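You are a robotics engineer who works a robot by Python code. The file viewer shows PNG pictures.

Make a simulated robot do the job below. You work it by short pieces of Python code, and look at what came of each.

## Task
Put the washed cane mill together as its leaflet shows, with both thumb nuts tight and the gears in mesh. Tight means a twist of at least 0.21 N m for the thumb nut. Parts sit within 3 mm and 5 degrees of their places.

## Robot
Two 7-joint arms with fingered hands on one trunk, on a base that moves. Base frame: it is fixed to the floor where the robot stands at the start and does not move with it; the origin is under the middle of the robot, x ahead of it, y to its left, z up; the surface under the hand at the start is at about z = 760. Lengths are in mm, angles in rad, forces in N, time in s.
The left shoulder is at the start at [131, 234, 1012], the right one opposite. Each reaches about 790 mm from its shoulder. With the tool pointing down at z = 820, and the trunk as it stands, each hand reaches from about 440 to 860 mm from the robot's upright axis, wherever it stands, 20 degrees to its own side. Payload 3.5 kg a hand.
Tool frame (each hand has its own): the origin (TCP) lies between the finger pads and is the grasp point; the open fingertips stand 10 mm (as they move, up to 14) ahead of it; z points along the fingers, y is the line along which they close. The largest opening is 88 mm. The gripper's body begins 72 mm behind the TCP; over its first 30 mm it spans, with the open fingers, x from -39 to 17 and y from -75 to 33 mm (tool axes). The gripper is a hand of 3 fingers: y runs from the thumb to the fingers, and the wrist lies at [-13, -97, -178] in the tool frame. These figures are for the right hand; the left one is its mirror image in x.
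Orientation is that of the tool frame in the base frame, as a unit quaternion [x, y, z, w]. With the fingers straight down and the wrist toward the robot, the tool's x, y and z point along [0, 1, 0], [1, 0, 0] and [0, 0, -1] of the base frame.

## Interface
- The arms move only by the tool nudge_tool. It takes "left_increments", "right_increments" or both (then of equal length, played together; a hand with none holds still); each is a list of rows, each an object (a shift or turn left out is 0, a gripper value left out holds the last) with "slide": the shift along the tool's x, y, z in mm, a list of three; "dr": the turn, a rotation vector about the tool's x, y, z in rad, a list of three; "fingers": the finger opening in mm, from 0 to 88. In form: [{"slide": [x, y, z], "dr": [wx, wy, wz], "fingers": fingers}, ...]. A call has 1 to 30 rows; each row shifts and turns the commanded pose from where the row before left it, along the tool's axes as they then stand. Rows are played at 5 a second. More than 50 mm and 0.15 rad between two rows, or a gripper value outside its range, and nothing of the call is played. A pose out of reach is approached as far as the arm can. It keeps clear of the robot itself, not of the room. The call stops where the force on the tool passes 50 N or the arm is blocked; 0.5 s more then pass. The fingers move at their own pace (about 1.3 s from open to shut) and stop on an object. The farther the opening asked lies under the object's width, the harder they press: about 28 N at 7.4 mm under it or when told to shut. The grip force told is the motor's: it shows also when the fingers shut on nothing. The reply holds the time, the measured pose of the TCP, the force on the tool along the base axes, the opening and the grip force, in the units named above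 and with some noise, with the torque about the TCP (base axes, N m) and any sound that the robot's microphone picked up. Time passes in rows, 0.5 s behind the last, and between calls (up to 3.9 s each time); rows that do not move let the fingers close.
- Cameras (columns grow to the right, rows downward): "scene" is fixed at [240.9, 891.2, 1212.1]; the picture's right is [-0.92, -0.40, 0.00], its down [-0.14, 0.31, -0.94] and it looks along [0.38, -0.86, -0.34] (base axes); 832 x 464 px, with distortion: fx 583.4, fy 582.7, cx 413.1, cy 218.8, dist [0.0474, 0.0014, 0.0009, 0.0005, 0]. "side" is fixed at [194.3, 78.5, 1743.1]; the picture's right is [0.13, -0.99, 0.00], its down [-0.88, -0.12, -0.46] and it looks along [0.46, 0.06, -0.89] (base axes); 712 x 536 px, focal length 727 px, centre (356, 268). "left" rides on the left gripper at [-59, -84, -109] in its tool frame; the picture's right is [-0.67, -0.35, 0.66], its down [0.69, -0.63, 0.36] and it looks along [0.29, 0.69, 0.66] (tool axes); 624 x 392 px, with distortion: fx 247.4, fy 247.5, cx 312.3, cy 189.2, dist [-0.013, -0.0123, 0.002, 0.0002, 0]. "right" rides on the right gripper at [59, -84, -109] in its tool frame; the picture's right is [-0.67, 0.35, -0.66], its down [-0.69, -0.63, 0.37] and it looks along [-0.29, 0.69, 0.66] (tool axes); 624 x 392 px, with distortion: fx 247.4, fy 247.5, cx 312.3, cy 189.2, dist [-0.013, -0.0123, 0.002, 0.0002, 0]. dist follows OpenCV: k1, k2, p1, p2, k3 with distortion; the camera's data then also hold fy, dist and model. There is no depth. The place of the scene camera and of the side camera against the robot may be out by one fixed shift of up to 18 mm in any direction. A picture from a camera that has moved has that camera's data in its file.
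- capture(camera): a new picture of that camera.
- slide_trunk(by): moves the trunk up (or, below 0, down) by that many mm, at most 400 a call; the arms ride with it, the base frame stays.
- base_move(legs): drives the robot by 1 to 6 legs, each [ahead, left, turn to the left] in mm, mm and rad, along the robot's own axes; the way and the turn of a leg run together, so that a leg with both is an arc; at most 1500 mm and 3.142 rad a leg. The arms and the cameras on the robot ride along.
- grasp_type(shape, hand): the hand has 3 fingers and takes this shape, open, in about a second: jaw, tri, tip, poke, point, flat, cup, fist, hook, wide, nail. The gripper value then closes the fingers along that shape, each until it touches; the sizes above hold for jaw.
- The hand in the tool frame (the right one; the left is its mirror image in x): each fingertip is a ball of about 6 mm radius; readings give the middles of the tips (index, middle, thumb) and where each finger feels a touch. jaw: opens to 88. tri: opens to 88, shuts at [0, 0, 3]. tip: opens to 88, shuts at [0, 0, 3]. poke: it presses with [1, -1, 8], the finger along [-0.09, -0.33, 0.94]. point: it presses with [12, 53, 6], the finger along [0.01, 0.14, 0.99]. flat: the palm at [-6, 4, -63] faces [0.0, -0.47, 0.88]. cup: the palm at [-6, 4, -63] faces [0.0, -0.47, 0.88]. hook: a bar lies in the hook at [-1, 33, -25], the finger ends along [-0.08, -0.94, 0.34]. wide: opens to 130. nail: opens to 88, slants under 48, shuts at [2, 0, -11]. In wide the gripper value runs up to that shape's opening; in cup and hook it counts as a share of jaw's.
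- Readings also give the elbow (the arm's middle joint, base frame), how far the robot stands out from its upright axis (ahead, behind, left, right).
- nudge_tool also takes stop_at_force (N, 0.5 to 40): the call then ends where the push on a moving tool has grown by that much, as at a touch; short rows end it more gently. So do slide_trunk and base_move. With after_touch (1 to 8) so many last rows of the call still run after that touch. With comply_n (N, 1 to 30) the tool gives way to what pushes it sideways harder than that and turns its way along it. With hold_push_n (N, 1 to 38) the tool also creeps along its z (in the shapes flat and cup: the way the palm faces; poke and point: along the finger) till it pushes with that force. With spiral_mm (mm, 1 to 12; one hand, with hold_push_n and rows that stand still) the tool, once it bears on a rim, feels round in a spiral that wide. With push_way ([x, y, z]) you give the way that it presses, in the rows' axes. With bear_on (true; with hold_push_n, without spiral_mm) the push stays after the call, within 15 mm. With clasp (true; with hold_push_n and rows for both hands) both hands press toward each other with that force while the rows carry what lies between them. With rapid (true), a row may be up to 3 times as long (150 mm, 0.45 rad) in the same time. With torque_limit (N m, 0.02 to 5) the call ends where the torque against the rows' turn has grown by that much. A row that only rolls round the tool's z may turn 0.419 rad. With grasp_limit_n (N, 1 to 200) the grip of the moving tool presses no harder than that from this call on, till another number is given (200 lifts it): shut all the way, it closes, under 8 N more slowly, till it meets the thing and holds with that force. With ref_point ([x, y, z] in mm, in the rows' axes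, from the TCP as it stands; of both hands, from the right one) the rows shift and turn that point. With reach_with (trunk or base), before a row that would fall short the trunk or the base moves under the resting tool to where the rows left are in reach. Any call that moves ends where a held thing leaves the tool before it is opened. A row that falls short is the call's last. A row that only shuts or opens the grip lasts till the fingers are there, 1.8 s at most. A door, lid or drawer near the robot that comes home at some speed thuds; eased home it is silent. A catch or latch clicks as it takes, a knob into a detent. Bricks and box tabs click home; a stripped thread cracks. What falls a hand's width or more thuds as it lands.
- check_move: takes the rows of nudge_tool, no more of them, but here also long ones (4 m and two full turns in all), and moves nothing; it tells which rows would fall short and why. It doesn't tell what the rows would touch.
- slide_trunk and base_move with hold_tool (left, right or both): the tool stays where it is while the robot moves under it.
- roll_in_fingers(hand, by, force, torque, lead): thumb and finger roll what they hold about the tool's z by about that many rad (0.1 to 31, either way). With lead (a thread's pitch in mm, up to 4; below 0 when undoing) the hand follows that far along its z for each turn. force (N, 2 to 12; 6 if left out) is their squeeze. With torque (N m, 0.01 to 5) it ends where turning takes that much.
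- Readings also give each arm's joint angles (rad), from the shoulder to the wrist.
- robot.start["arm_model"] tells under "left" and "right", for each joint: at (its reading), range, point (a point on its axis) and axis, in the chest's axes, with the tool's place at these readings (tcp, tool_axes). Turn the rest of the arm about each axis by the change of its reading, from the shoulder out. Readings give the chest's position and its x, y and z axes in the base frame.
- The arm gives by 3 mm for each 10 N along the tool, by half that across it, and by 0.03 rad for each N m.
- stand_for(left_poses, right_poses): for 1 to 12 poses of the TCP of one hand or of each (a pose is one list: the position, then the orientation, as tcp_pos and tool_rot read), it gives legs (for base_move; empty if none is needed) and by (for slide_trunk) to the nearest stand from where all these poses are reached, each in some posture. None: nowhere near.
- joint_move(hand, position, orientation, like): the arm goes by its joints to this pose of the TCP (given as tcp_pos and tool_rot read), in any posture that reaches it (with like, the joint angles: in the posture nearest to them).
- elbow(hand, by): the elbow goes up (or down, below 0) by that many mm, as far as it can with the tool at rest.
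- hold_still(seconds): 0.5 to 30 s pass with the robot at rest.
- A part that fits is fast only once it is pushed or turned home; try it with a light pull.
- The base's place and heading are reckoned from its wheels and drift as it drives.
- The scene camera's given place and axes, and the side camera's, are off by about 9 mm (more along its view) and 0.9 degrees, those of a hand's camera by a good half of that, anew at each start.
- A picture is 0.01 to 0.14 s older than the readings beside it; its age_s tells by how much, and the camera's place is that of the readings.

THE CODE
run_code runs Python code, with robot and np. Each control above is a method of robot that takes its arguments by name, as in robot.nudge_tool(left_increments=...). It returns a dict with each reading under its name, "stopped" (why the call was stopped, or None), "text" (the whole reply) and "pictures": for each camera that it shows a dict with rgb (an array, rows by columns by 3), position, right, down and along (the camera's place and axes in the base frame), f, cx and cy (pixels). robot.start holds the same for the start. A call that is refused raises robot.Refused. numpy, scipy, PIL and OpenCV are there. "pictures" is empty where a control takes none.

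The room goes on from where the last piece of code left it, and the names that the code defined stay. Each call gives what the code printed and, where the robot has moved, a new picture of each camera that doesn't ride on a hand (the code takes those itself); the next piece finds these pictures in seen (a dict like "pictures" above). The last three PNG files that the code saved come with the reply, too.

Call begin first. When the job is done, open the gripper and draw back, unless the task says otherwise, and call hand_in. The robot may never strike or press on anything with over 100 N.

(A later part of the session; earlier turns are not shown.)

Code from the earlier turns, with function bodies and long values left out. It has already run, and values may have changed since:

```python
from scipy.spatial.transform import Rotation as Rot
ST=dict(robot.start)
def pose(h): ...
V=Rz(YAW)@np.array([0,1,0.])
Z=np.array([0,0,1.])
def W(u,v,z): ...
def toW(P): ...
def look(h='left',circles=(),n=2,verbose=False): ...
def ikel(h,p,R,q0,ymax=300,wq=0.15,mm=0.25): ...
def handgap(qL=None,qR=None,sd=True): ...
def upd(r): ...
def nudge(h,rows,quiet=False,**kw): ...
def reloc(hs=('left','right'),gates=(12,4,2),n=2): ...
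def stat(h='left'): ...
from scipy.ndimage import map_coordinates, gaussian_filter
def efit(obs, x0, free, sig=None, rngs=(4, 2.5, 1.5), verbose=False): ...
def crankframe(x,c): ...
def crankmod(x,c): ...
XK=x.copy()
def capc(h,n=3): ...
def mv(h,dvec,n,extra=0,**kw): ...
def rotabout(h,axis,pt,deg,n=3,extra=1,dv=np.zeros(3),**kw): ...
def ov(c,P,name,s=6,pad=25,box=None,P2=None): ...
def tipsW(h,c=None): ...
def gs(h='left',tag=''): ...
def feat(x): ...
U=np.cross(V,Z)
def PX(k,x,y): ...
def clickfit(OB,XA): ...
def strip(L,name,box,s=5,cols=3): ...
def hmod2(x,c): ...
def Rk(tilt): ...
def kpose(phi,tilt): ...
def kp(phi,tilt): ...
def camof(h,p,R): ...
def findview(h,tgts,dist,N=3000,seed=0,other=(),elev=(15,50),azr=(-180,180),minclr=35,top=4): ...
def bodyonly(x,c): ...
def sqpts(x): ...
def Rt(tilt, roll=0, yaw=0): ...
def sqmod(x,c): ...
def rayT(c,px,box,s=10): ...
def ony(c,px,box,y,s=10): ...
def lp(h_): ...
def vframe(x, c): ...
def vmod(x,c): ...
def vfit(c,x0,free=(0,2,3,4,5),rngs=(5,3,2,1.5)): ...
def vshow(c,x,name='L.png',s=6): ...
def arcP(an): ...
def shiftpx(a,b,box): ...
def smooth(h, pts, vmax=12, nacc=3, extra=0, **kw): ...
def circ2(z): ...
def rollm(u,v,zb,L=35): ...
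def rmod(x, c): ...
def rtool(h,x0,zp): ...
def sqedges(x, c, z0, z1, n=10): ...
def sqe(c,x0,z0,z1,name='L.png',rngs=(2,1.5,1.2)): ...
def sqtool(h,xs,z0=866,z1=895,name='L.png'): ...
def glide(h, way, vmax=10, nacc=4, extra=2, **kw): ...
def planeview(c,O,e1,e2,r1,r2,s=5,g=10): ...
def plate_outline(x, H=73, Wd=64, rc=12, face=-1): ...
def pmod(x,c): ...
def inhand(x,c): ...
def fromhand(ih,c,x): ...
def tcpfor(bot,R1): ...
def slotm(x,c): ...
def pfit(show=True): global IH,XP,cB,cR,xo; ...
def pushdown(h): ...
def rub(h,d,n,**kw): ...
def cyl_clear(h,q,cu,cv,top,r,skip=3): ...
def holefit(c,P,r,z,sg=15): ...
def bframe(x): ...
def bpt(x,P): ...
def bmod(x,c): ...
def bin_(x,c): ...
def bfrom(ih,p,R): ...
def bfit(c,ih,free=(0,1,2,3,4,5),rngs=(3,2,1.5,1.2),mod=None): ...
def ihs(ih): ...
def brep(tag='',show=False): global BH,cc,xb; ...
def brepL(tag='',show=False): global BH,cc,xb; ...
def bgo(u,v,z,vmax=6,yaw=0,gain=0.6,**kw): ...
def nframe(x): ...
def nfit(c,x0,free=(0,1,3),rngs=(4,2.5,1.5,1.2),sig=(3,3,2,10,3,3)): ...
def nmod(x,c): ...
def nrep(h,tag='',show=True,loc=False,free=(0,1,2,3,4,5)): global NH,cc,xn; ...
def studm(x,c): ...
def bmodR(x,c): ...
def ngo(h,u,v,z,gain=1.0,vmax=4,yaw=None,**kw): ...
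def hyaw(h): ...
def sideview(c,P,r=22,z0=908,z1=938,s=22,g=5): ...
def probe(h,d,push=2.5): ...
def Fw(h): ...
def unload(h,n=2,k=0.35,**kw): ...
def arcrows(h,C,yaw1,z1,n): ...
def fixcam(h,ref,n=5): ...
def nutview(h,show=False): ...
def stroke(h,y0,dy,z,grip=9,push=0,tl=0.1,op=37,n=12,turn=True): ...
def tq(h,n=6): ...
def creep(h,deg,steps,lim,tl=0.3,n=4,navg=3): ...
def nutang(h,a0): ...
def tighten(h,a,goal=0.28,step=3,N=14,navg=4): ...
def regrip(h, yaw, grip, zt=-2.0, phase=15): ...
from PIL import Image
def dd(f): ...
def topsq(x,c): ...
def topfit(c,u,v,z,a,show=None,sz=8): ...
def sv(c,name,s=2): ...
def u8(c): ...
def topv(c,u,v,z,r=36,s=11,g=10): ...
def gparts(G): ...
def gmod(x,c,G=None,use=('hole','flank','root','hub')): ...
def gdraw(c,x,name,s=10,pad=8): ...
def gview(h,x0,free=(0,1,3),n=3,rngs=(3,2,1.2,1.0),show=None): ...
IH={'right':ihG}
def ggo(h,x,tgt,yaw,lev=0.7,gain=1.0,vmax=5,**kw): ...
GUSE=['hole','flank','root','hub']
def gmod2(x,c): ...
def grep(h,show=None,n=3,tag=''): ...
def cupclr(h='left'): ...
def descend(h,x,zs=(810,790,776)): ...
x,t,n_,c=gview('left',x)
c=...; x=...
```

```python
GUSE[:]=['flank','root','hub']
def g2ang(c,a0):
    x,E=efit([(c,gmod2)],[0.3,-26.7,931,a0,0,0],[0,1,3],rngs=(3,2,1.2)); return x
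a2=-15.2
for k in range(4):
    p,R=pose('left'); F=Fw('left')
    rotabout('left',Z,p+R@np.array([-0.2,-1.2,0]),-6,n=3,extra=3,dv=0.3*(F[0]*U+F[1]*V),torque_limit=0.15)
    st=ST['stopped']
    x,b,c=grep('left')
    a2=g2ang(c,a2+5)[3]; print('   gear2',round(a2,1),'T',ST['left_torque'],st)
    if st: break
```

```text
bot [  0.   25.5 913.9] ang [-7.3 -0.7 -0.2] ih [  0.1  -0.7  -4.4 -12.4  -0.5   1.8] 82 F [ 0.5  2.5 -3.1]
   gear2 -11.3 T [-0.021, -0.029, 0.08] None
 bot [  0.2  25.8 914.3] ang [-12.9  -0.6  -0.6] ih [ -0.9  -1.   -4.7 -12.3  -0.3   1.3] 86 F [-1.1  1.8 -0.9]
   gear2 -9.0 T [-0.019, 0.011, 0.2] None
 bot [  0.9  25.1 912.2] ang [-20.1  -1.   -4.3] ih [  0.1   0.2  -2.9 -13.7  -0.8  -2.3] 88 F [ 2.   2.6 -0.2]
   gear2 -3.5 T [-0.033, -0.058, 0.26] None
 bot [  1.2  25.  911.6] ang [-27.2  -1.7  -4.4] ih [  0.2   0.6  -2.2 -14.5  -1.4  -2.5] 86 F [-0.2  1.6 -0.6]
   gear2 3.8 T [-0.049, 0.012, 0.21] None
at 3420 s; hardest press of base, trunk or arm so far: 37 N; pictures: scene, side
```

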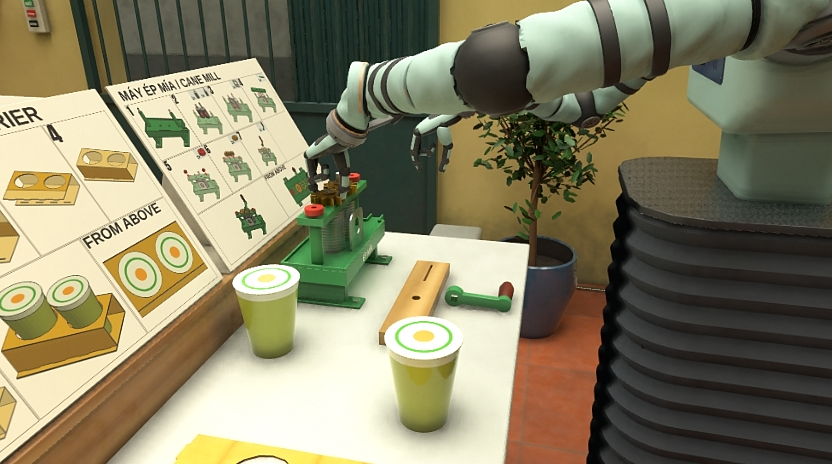

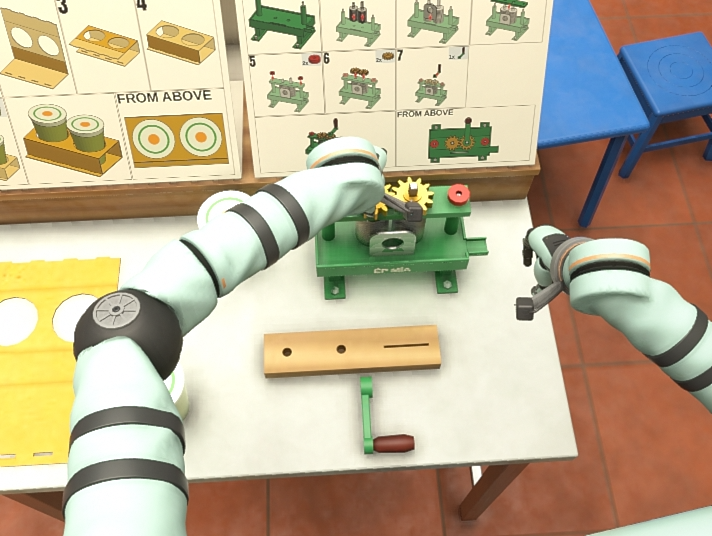

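```python
p,R=pose('left')
rotabout('left',Z,p,2.5,n=2,extra=3); print(ST['left_torque'],Fw('left'))
nudge('left',[{'fingers':64},{},{}]); print(ST['stopped'])
p,R=pose('left'); glide('left',[(p+Z*35,R)],vmax=6,stop_at_force=3); print(ST['stopped'])
glide('left',[(W(-8,78,965),Rt(0,0,0))],vmax=8)
c=look('left',n=5)
xa,E=efit([(c,gmod2)],[0.3,26.3,931,-26,0,0],[0,1,2,3],rngs=(3,2,1.5,1.0),verbose=True); print(xa.round(1))
xb,E=efit([(c,gmod2)],[0.3,-26.7,931,4,0,0],[0,1,2,3],rngs=(3,2,1.5,1.0),verbose=True); print(xb.round(1))
a,i1=topfit(c,0,26,930.5,0); b2,i2=topfit(c,0,-26,948.5,0); print(a.round(2),b2.round(2))
Image.fromarray(planeview(u8(c),W(0,0,927),-V,-U,(-110,110),(-45,45),s=7,g=0)).save('L.png')
```

```text
[-0.06, -0.007, 0.11] [-1.53  1.35 -1.88]
left t=3422.8 p [735.34 127.58 927.3 ] yaw/pitch/roll [-0.29 -0.04 -1.87] F [-0.49  0.12 -0.6 ] T [-0.05  0.   -0.01] w 62.7 gf 0.1  
None
None
n 107 med 0.09
[ -1.1  26.3 933.5 -24.    0.    0. ]
n 108 med 0.1
[ -1.8 -25.4 933.1   3.6   0.    0. ]
[  0.43  26.32 -21.86   7.33] [ -0.19 -26.32  -0.88   8.05]
at 3428 s; hardest press of base, trunk or arm so far: 37 N; pictures: scene, side, L.png
```

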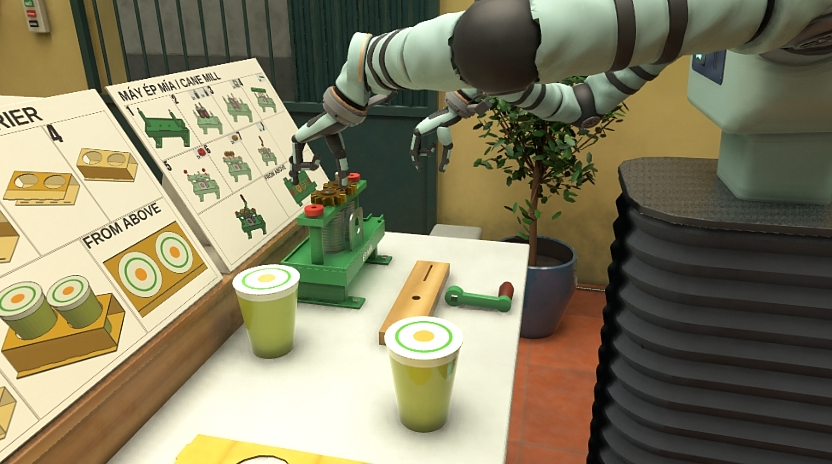

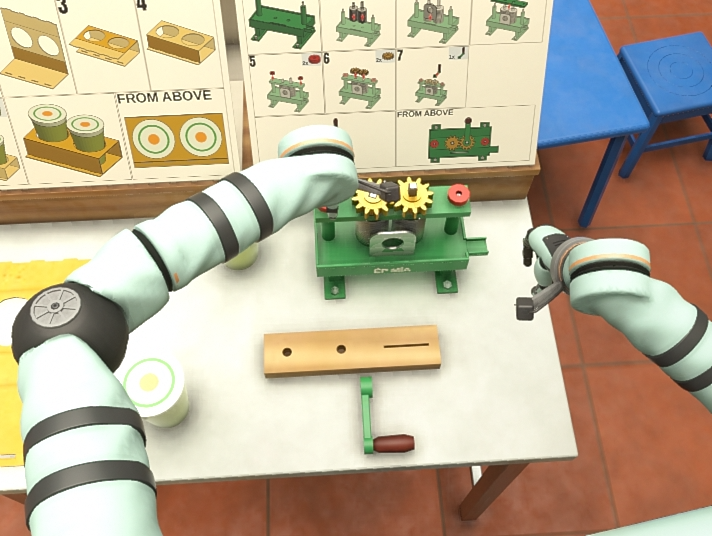

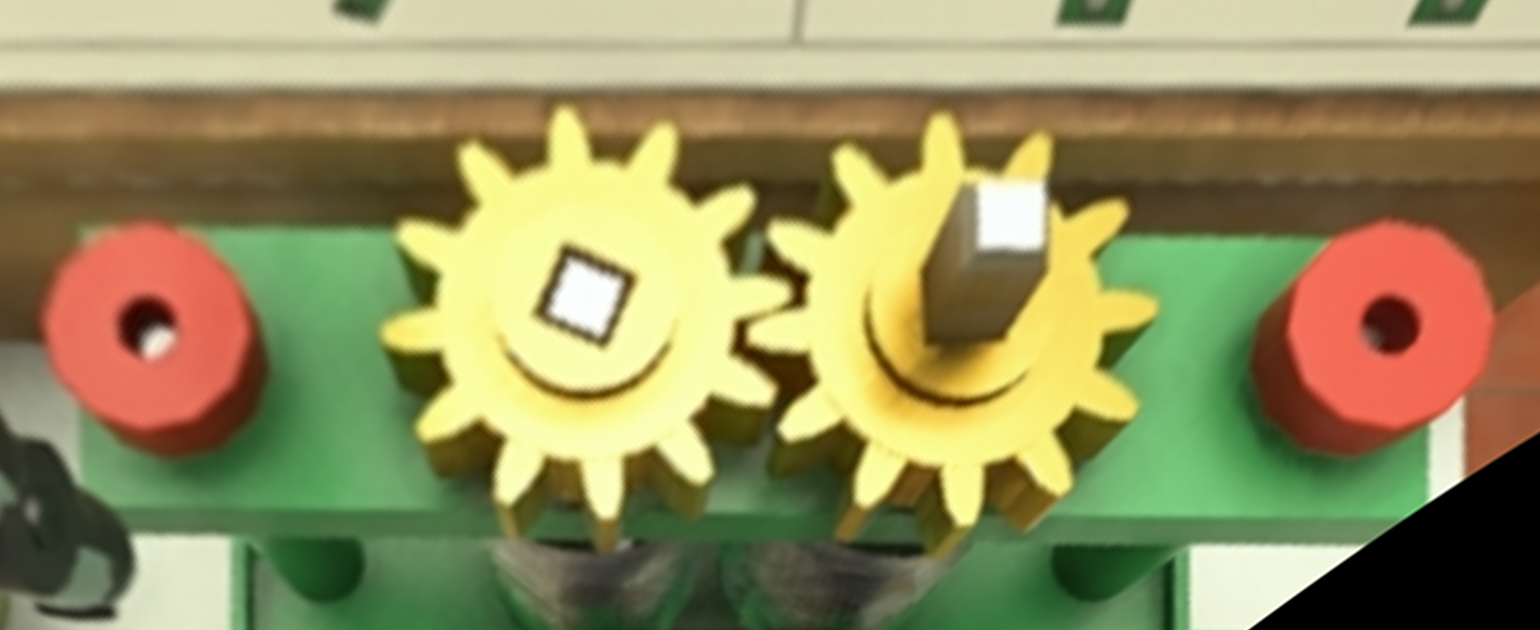

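```python
cB=c
glide('left',[(W(-70,20,990),Rt(10,0,-10))],vmax=10); cC=look('left',n=4)
def lv(c,u0,ang,s=1.5):
    e2=np.cos(np.radians(ang))*Z+np.sin(np.radians(ang))*U
    return planeview(u8(c),W(u0,0,950),-V,-e2,(-10,110),(-70,70),s=s,g=0).astype(float).mean(2)
best=[]
for u0 in range(90,180,4):
    for ang in range(10,50,3):
        a=lv(cB,u0,ang); b=lv(cC,u0,ang); m=(a>0)&(b>0)
        a=gaussian_filter(a,1)-gaussian_filter(a,8); b=gaussian_filter(b,1)-gaussian_filter(b,8)
        best.append((np.corrcoef(a[m],b[m])[0,1],u0,ang))
best.sort(reverse=True); print(best[:6])
_,u0,ang=best[0]
Image.fromarray(np.hstack([lv(cB,u0,ang,4),lv(cC,u0,ang,4)]).astype(np.uint8)).save('L.png')
dd(crankframe); dd(crankmod); print(XK)
```

```text
[(np.float64(0.8262249173348891), 146, 31), (np.float64(0.8177018050077205), 146, 28), (np.float64(0.8087064750153866), 142, 28), (np.float64(0.8018922287529685), 146, 34), (np.float64(0.7951018446785467), 142, 25), (np.float64(0.793809259112123), 142, 31)]
crankframe : c 'tool' binary_subscr unpack_sequence =>p, R; R Rot .from_euler + NULL|self 'xzy' x 3 6 binary_slice True ('degrees',) call_kw .as_matrix + NULL|self ()0 @ =>Rk; p, R x None 3 binary_slice @ + Rk None None build_slice 2 build_tuple binary_subscr Rk None None build_slice 1 build_tuple binary_subscr Rk None None build_slice 0 build_tuple binary_subscr build_tuple return_value

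crankmod : crankframe + NULL x, c ()2 unpack_sequence =>o, dv; =>sv, av; c 'rgb' binary_subscr .astype + NULL|self float ()1 =>im, im; (Ellipsis, 1) binary_subscr im (Ellipsis, 0) binary_subscr - =>gr, x; 6 11 binary_slice unpack_sequence =>rh, th; =>rb, tb; =>rg, o; 80.2 dv * + =>Hc; silh + NULL c, o sv 24 rg 50 rg 1 ()8 im 20 build_tuple silh + NULL c, o sv 24 rg 50 rg -1 ()8 im 20 build_tuple silh + NULL c, o sv 2 rb, tb 2 - rb 1 5 ()9 im 15 build_tuple arcp + NULL c, o tb, sv * + sv, rb -60 50 ()6 gr 15 build_tuple arcp + NULL c, o sv, rb 15 60 6 ()7 im 15 build_tuple arcp + NULL c, Hc sv, rh 100 260 24 ()7 gr 15 build_tuple silh + NULL c, Hc sv 2 rh, th 2 - rh 1 6 ()9 gr 15 build_tuple arcp + NULL c, Hc th, sv * + sv, rh 20 75 8 ()7 gr 15 build_tuple build_list =>L; L return_value

[  0.99 -34.78   4.88  -0.81  -0.41   0.64  14.26  15.84  11.28  11.99  11.19]
at 3431 s; hardest press of base, trunk or arm so far: 37 N; pictures: scene, side, L.png
```

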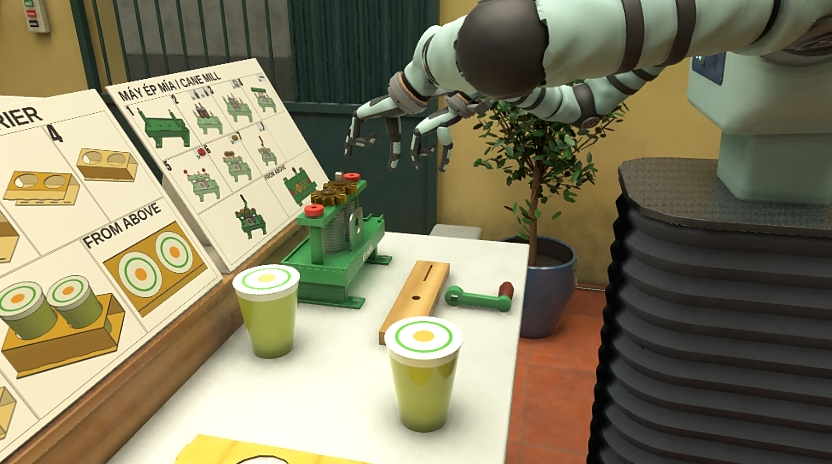

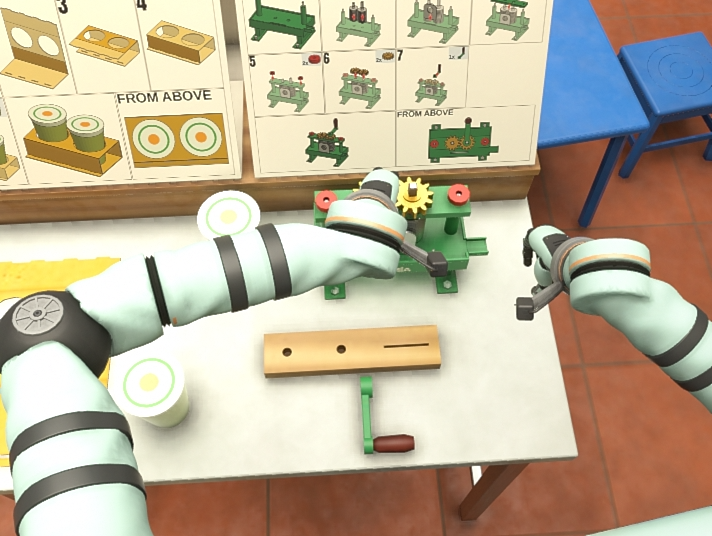

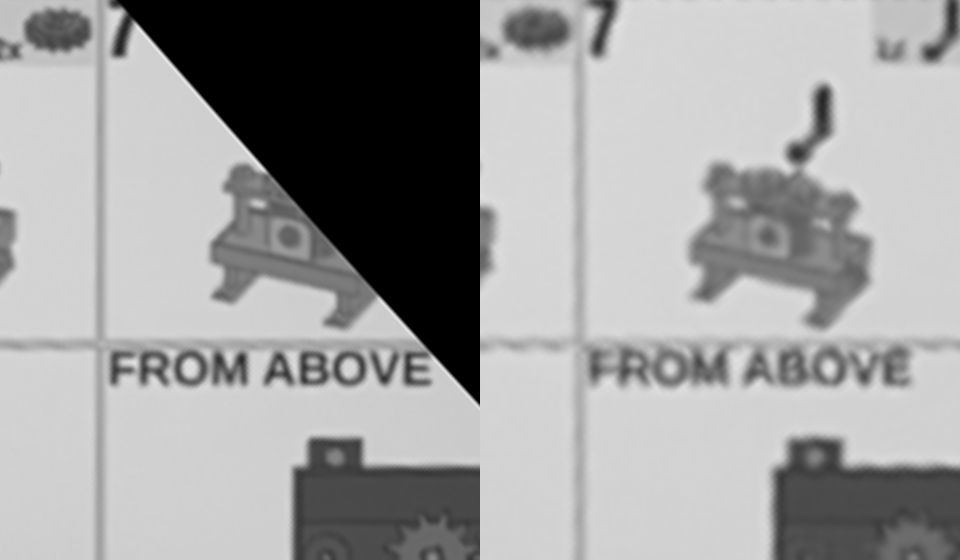

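```python
glide('left',[(W(-20,130,995),Rt(0,0,-10))],vmax=12); print(ST['stopped'])
glide('right',[(W(-60,-150,970),Rt(0,0,5))],vmax=12); print(ST['stopped'])
upd(robot.base_move(legs=[[-140,0,0]])); print(ST['stopped'],ST['robot x, y, heading'])
reloc()
stat('left'); stat('right'); print(toW(pose('left')[0]),toW(pose('right')[0]))
glide('right',[(W(-265,-40,860),Rt(0,0,0))],vmax=12); print(ST['stopped']); stat('right')
cK1=look('right',n=5); print(cK1['dx']); sv(cK1,'R.png')
```

```text
None
None
None [-20.79, -63.19, 0.1791]
reloc [ 2.62  0.21 -0.16] [186, 37] med 0.17
base uv [-775.  -26.] hd -0.2
left B [613.9 159.4 993.6] q [ 1.34  0.88 -1.28  1.48  1.32 -1.13  1.18] elb [ 313.  388. 1211.] clr (np.float64(118.82241841368366), 'bridge') w 62.7 
right B [ 575.4 -121.6  970.4] q [ 0.85  0.48 -0.55  1.62  1.   -1.78  1.23] elb [ 280. -331. 1057.] clr (np.float64(158.68326130926556), 'nutR') w 27.5 
[-160.13  130.91  993.6 ] [-199.81 -149.89  970.4 ]
None
right B [510.2 -10.4 861. ] q [ 0.72  0.2  -0.79  1.53  0.6  -1.71  1.5 ] elb [ 241. -250. 1001.] clr (np.float64(61.688382548266574), 'crankT') w 27.5 
[-0.21  0.17  0.13 -0.   -0.   -0.  ]
at 3444 s; hardest press of base, trunk or arm so far: 37 N; pictures: scene, side, R.png
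```

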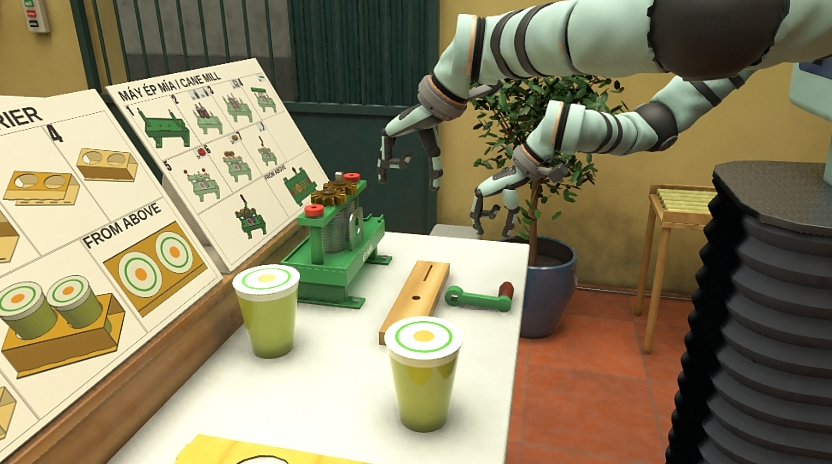

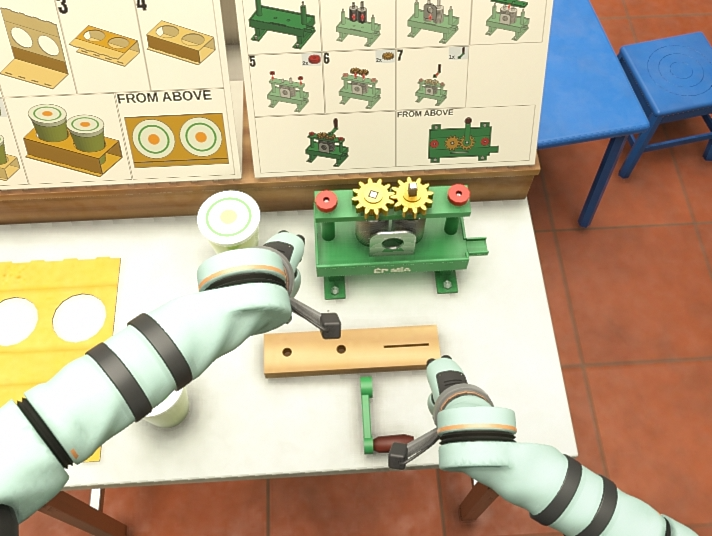

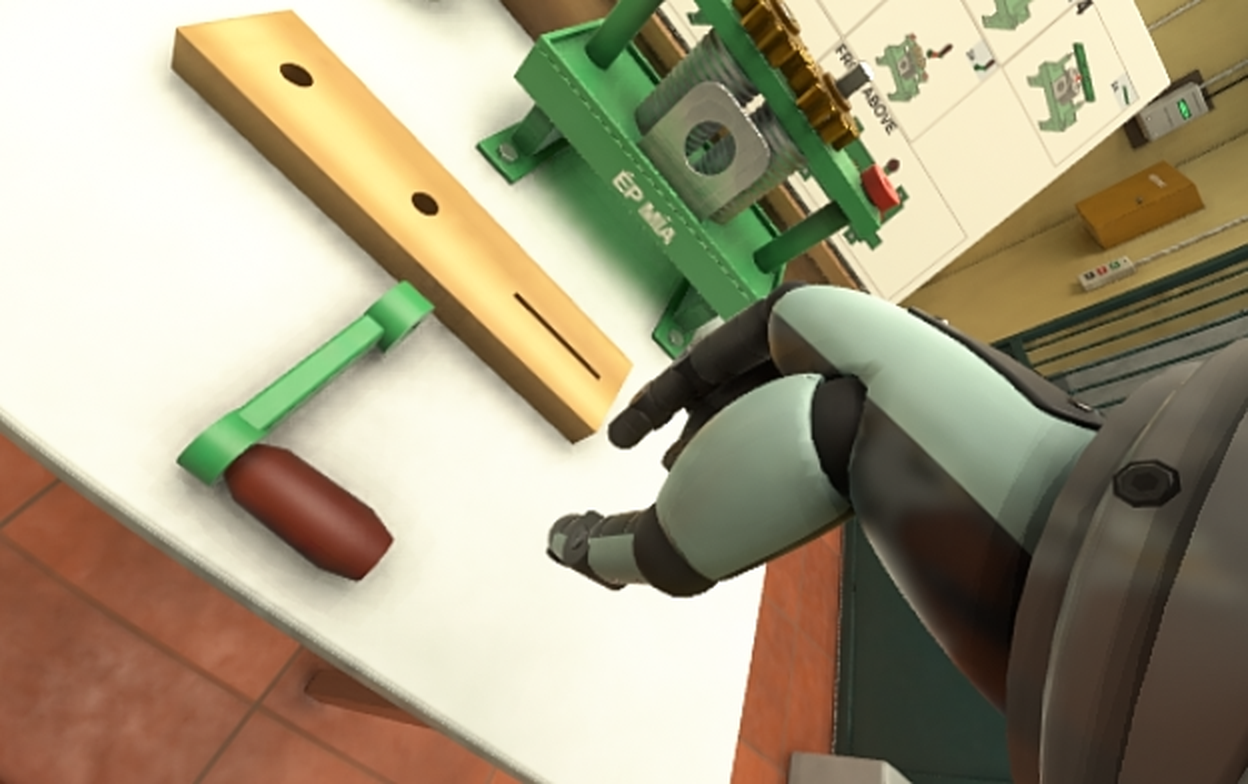

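```python
glide('right',[(W(-195,-35,830),Rt(0,0,0))],vmax=10); print(ST['stopped'])
cK2=look('right',n=5); print(toW(np.array(cK2['position'])))
glide('right',[(W(-215,-60,830),Rt(0,0,0))],vmax=10); print(ST['stopped'])
cK3=look('right',n=5); print(toW(np.array(cK3['position'])))
def tv2(c,z): return planeview(u8(c),W(0,0,z),-V,-U,(-70,25),(190,320),s=7,g=10)
Image.fromarray(np.hstack([tv2(cK2,772),tv2(cK3,772)])).save('R.png'); sv(cK2,'L.png')
```

```text
None
[-279.68   22.87  940.42]
None
[-299.88   -0.71  940.56]
at 3449 s; hardest press of base, trunk or arm so far: 37 N; pictures: scene, side, R.png, L.png
```

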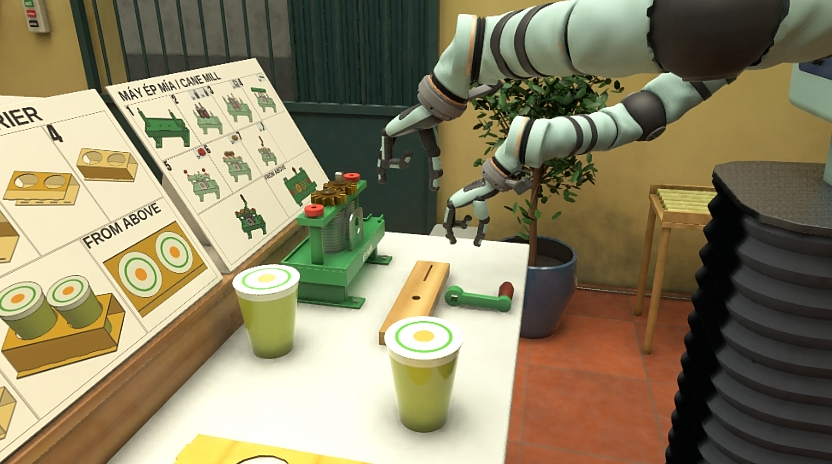

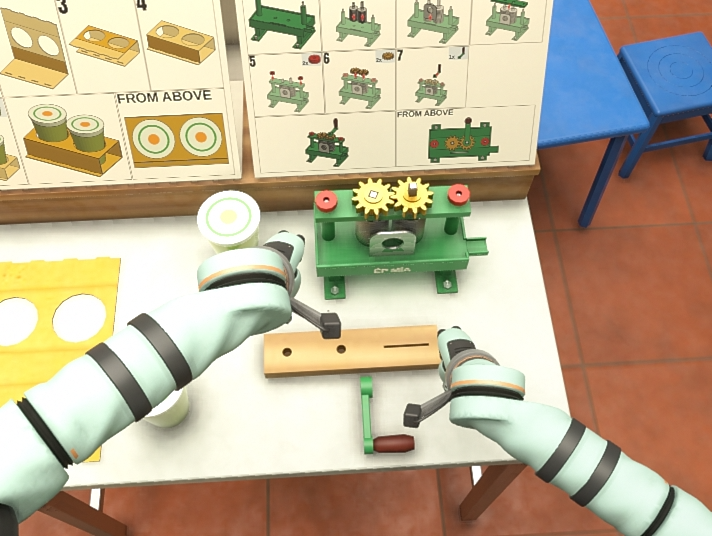

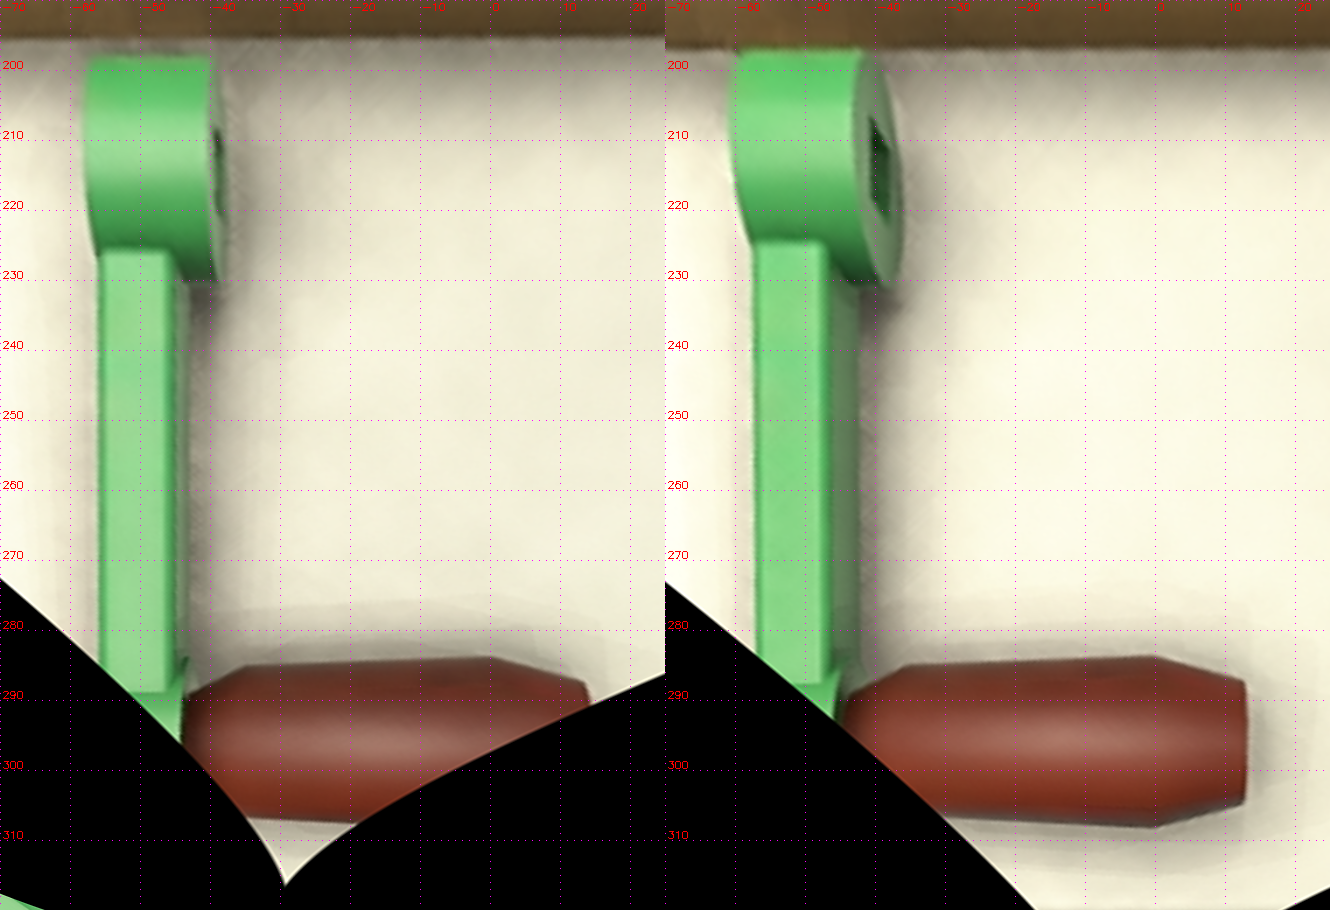

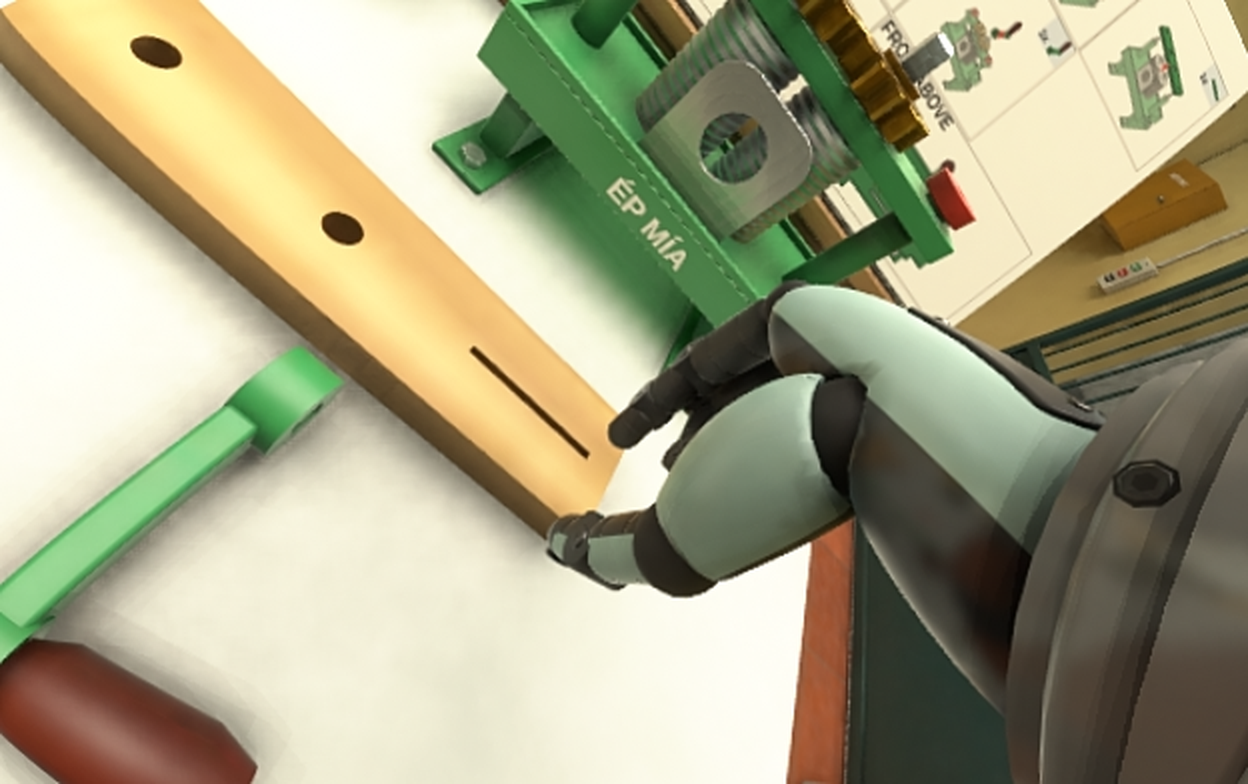

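```python
qL=np.array(ST['left_joint angles'])
print(Rt(0,25,0).round(2), toW(W(0,0,0)+Rt(0,25,0)@np.array([0,0,-100])))
for (v,z,ro,yaw) in ((2,776,0,0),(66,817,25,0),(66,817,-25,0),(66,817,0,45),(66,817,0,-30)):
    q,e,el=ikel('left',W(-296,v,z),Rt(0,ro,yaw),qL,ymax=460); print(v,z,ro,yaw,q.round(2),e,el,min(cyl_clear('left',q,-223,324,872,45,skip=0)))
glide('right',[(W(-215,-120,880),Rt(0,0,0)),(W(-220,-230,900),Rt(0,0,5))],vmax=14); print(ST['stopped'])
nudge('left',[{'fingers':40}],quiet=True)
glide('left',[(W(-260,60,930),Rt(0,0,0)),(W(-296,3,820),Rt(0,0,0))],vmax=12); print(ST['stopped']); stat('left'); print(handgap(sd=False))
cK4=look('left',n=5); print(cK4['dx'])
Image.fromarray(tv2(cK4,772.4)).save('R.png'); sv(cK4,'L.png')
```

```text
[[-0.16  0.98  0.08]
 [ 0.89  0.18 -0.42]
 [-0.42  0.   -0.91]] [ 0.   42.26 90.63]
2 776 0 0 [ 0.99  0.42 -1.46  1.47  0.7  -1.38  1.98] 0.0 [ 294.  294. 1062.] 216
66 817 25 0 [ 0.87  0.83 -1.36  1.73  0.51 -0.8   1.96] 0.0 [ 253.  410. 1089.] 146
66 817 -25 0 [ 1.12  0.43 -1.54  1.54  1.01 -1.88  2.01] 0.0 [ 315.  286. 1095.] 200
66 817 0 45 [ 0.92  0.4  -1.22  1.5   1.1  -2.14  2.75] 0.0 [ 285.  291. 1049.] 168
66 817 0 -30 [ 0.96  0.77 -1.38  1.7   0.77 -0.91  1.21] 0.0 [ 276.  389. 1101.] 167
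None
None
left B [479.9  31.4 820.7] q [ 1.1   0.5  -1.49  1.62  0.83 -1.46  2.06] elb [ 314.  306. 1099.] clr (np.float64(16.759834839263362), 'crankT') w 39.7 
121.95575895731278
[-0.11  0.28 -0.11 -0.   -0.   -0.  ]
at 3461 s; hardest press of base, trunk or arm so far: 37 N; pictures: scene, side, R.png, L.png
```

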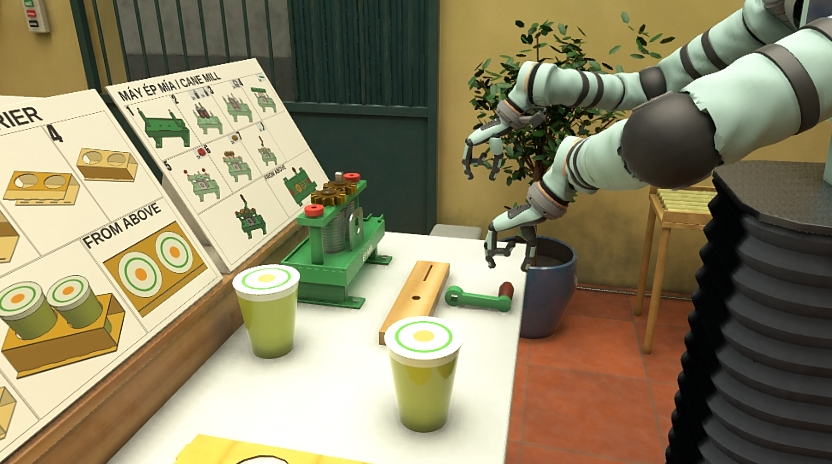

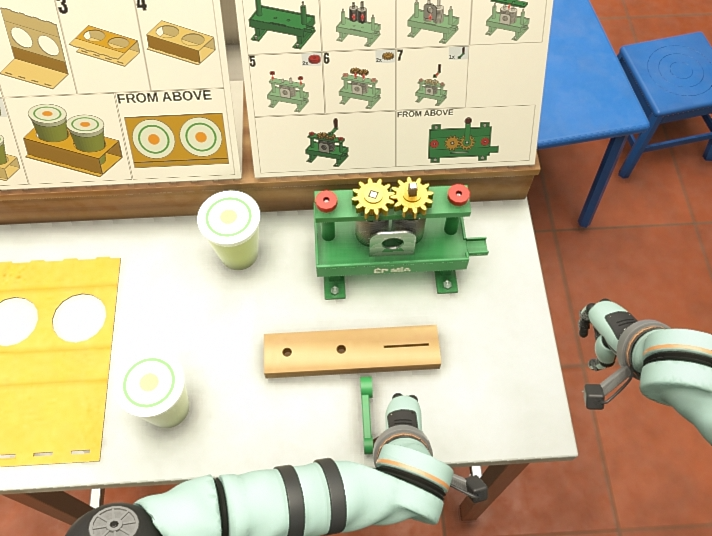

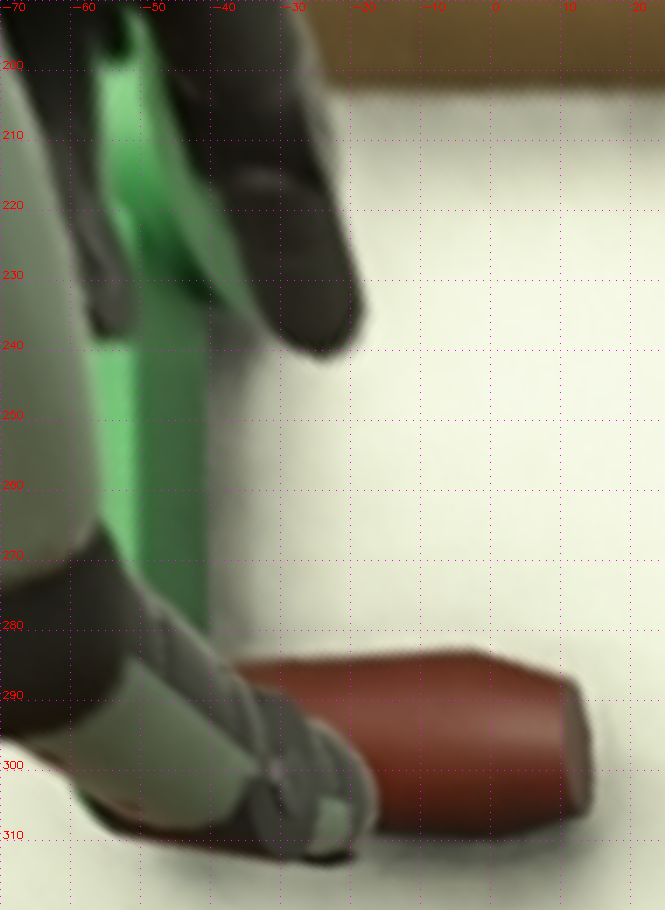

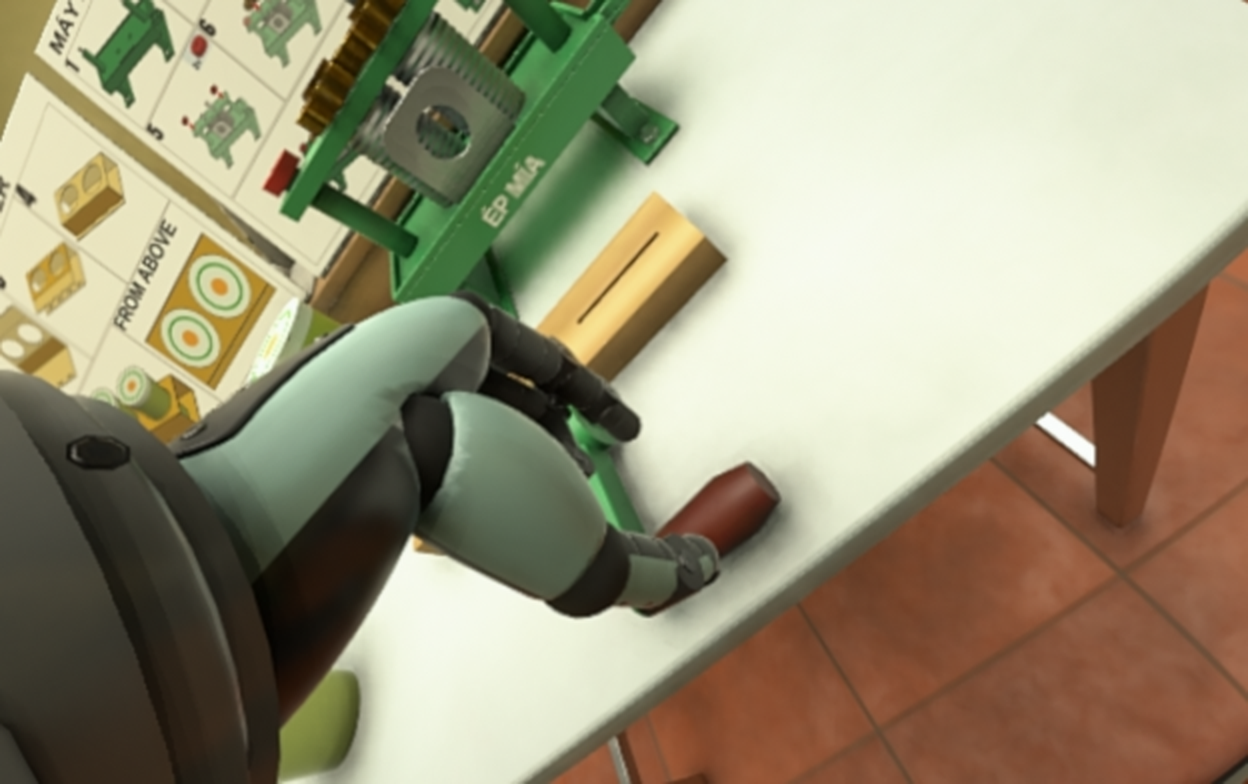

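```python
def govis(h,tgt,R1=None,it=2,vmax=5,tol=0.6,**kw):
    for k in range(it):
        c=look(h,n=3); pv=c['tv'][0]; p,R=pose(h)
        e=W(*tgt)-pv
        if np.abs(e).max()<tol and R1 is None: break
        glide(h,[(p+e,R if R1 is None else R1)],vmax=vmax,extra=3,**kw); R1=None
        if ST['stopped']: print(ST['stopped']); break
    c=look(h,n=3); print('at',toW(c['tv'][0]).round(1),'F',Fw(h).round(1)); return c
c=govis('left',(-296.2,4.5,795),it=1)
c=govis('left',(-296.2,4.5,774.8),stop_at_force=2.5,vmax=4)
if not ST['stopped']:
    nudge('left',[{'fingers':0},{},{},{},{}],grasp_limit_n=8); gs('left')
    c=look('left',n=3); ov(c,np.array(tipsW('left',c)),'L.png',s=6,pad=60)
```

```text
at [-295.9    5.4  795.5] F [-0.2  0.3 -0.1]
at [-295.9    5.6  774.1] F [-0.1 -0.1  0.3]
left t=3470.2 p [448.17  54.86 774.1 ] yaw/pitch/roll [ 9.95  0.09 -0.07] F [-0.41 -0.18  0.  ] T [-0.03  0.03  0.01] w 20.1 gf 8.3  
 z 774.1 w 20.1 gf 8.3 [[0.0, 15.6, 3.0], [7.4, -3.2, -47.5], [-1.2, -16.1, 2.4]] [[-0.7, 12.6, 2.8], None, [-1.4, -11.7, 1.3]] [0.1 0.1 0. ]
at 3470 s; hardest press of base, trunk or arm so far: 37 N; pictures: scene, side, L.png
```

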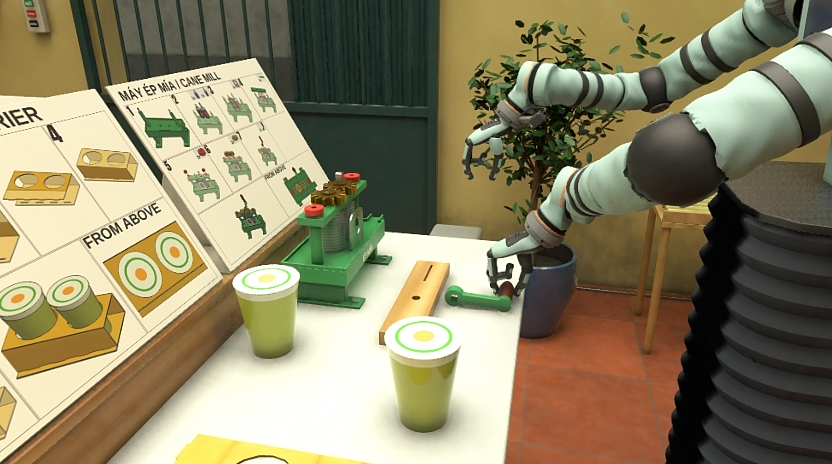

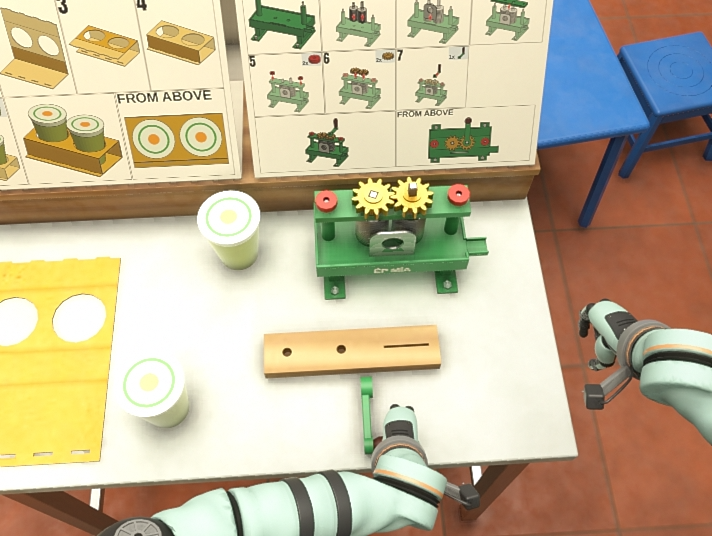

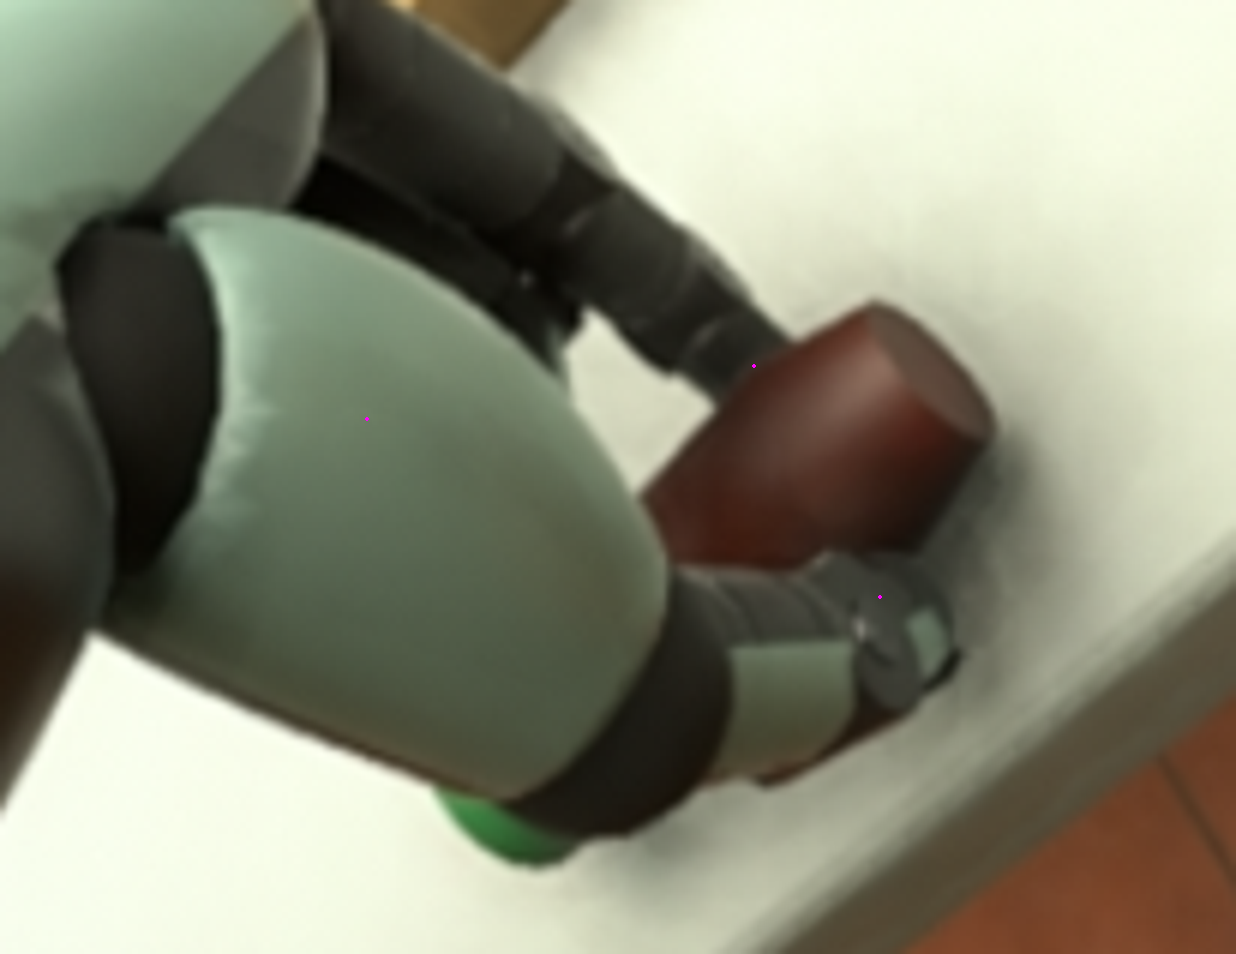

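```python
p0,R0=pose('left'); PIN=np.array([-0.6,0,2.7]); pin0=p0+R0@PIN
PIV=pin0+V*49.3-Z*11.0
def tippose(th,roll=None,dr=0):
    Rr=Rot.from_rotvec(-U*np.radians(th)).as_matrix()
    ro=th/3 if roll is None else roll
    R1=Rot.from_rotvec(-U*np.radians(ro)).as_matrix()@R0
    r=Rr@(pin0-PIV); r=r*(1+dr/np.linalg.norm(r))
    return PIV+r-R1@PIN,R1
glide('left',[tippose(t,dr=-0.5) for t in (10,20,30)],vmax=3,stop_at_force=5); print(ST['stopped']); gs('left')
c=capc('right',3); sv(c,'R.png'); c=capc('left',3); sv(c,'L.png')
```

```text
None
 z 796.8 w 19.7 gf 8.2 [[0.0, 15.6, 3.0], [6.8, -1.7, -49.5], [-0.5, -16.6, 2.4]] [[0.3, 11.3, 2.5], None, [0.4, -11.9, 1.2]] [-0.3 -0.2 -1.3]
at 3473 s; hardest press of base, trunk or arm so far: 37 N; pictures: scene, side, R.png, L.png
```

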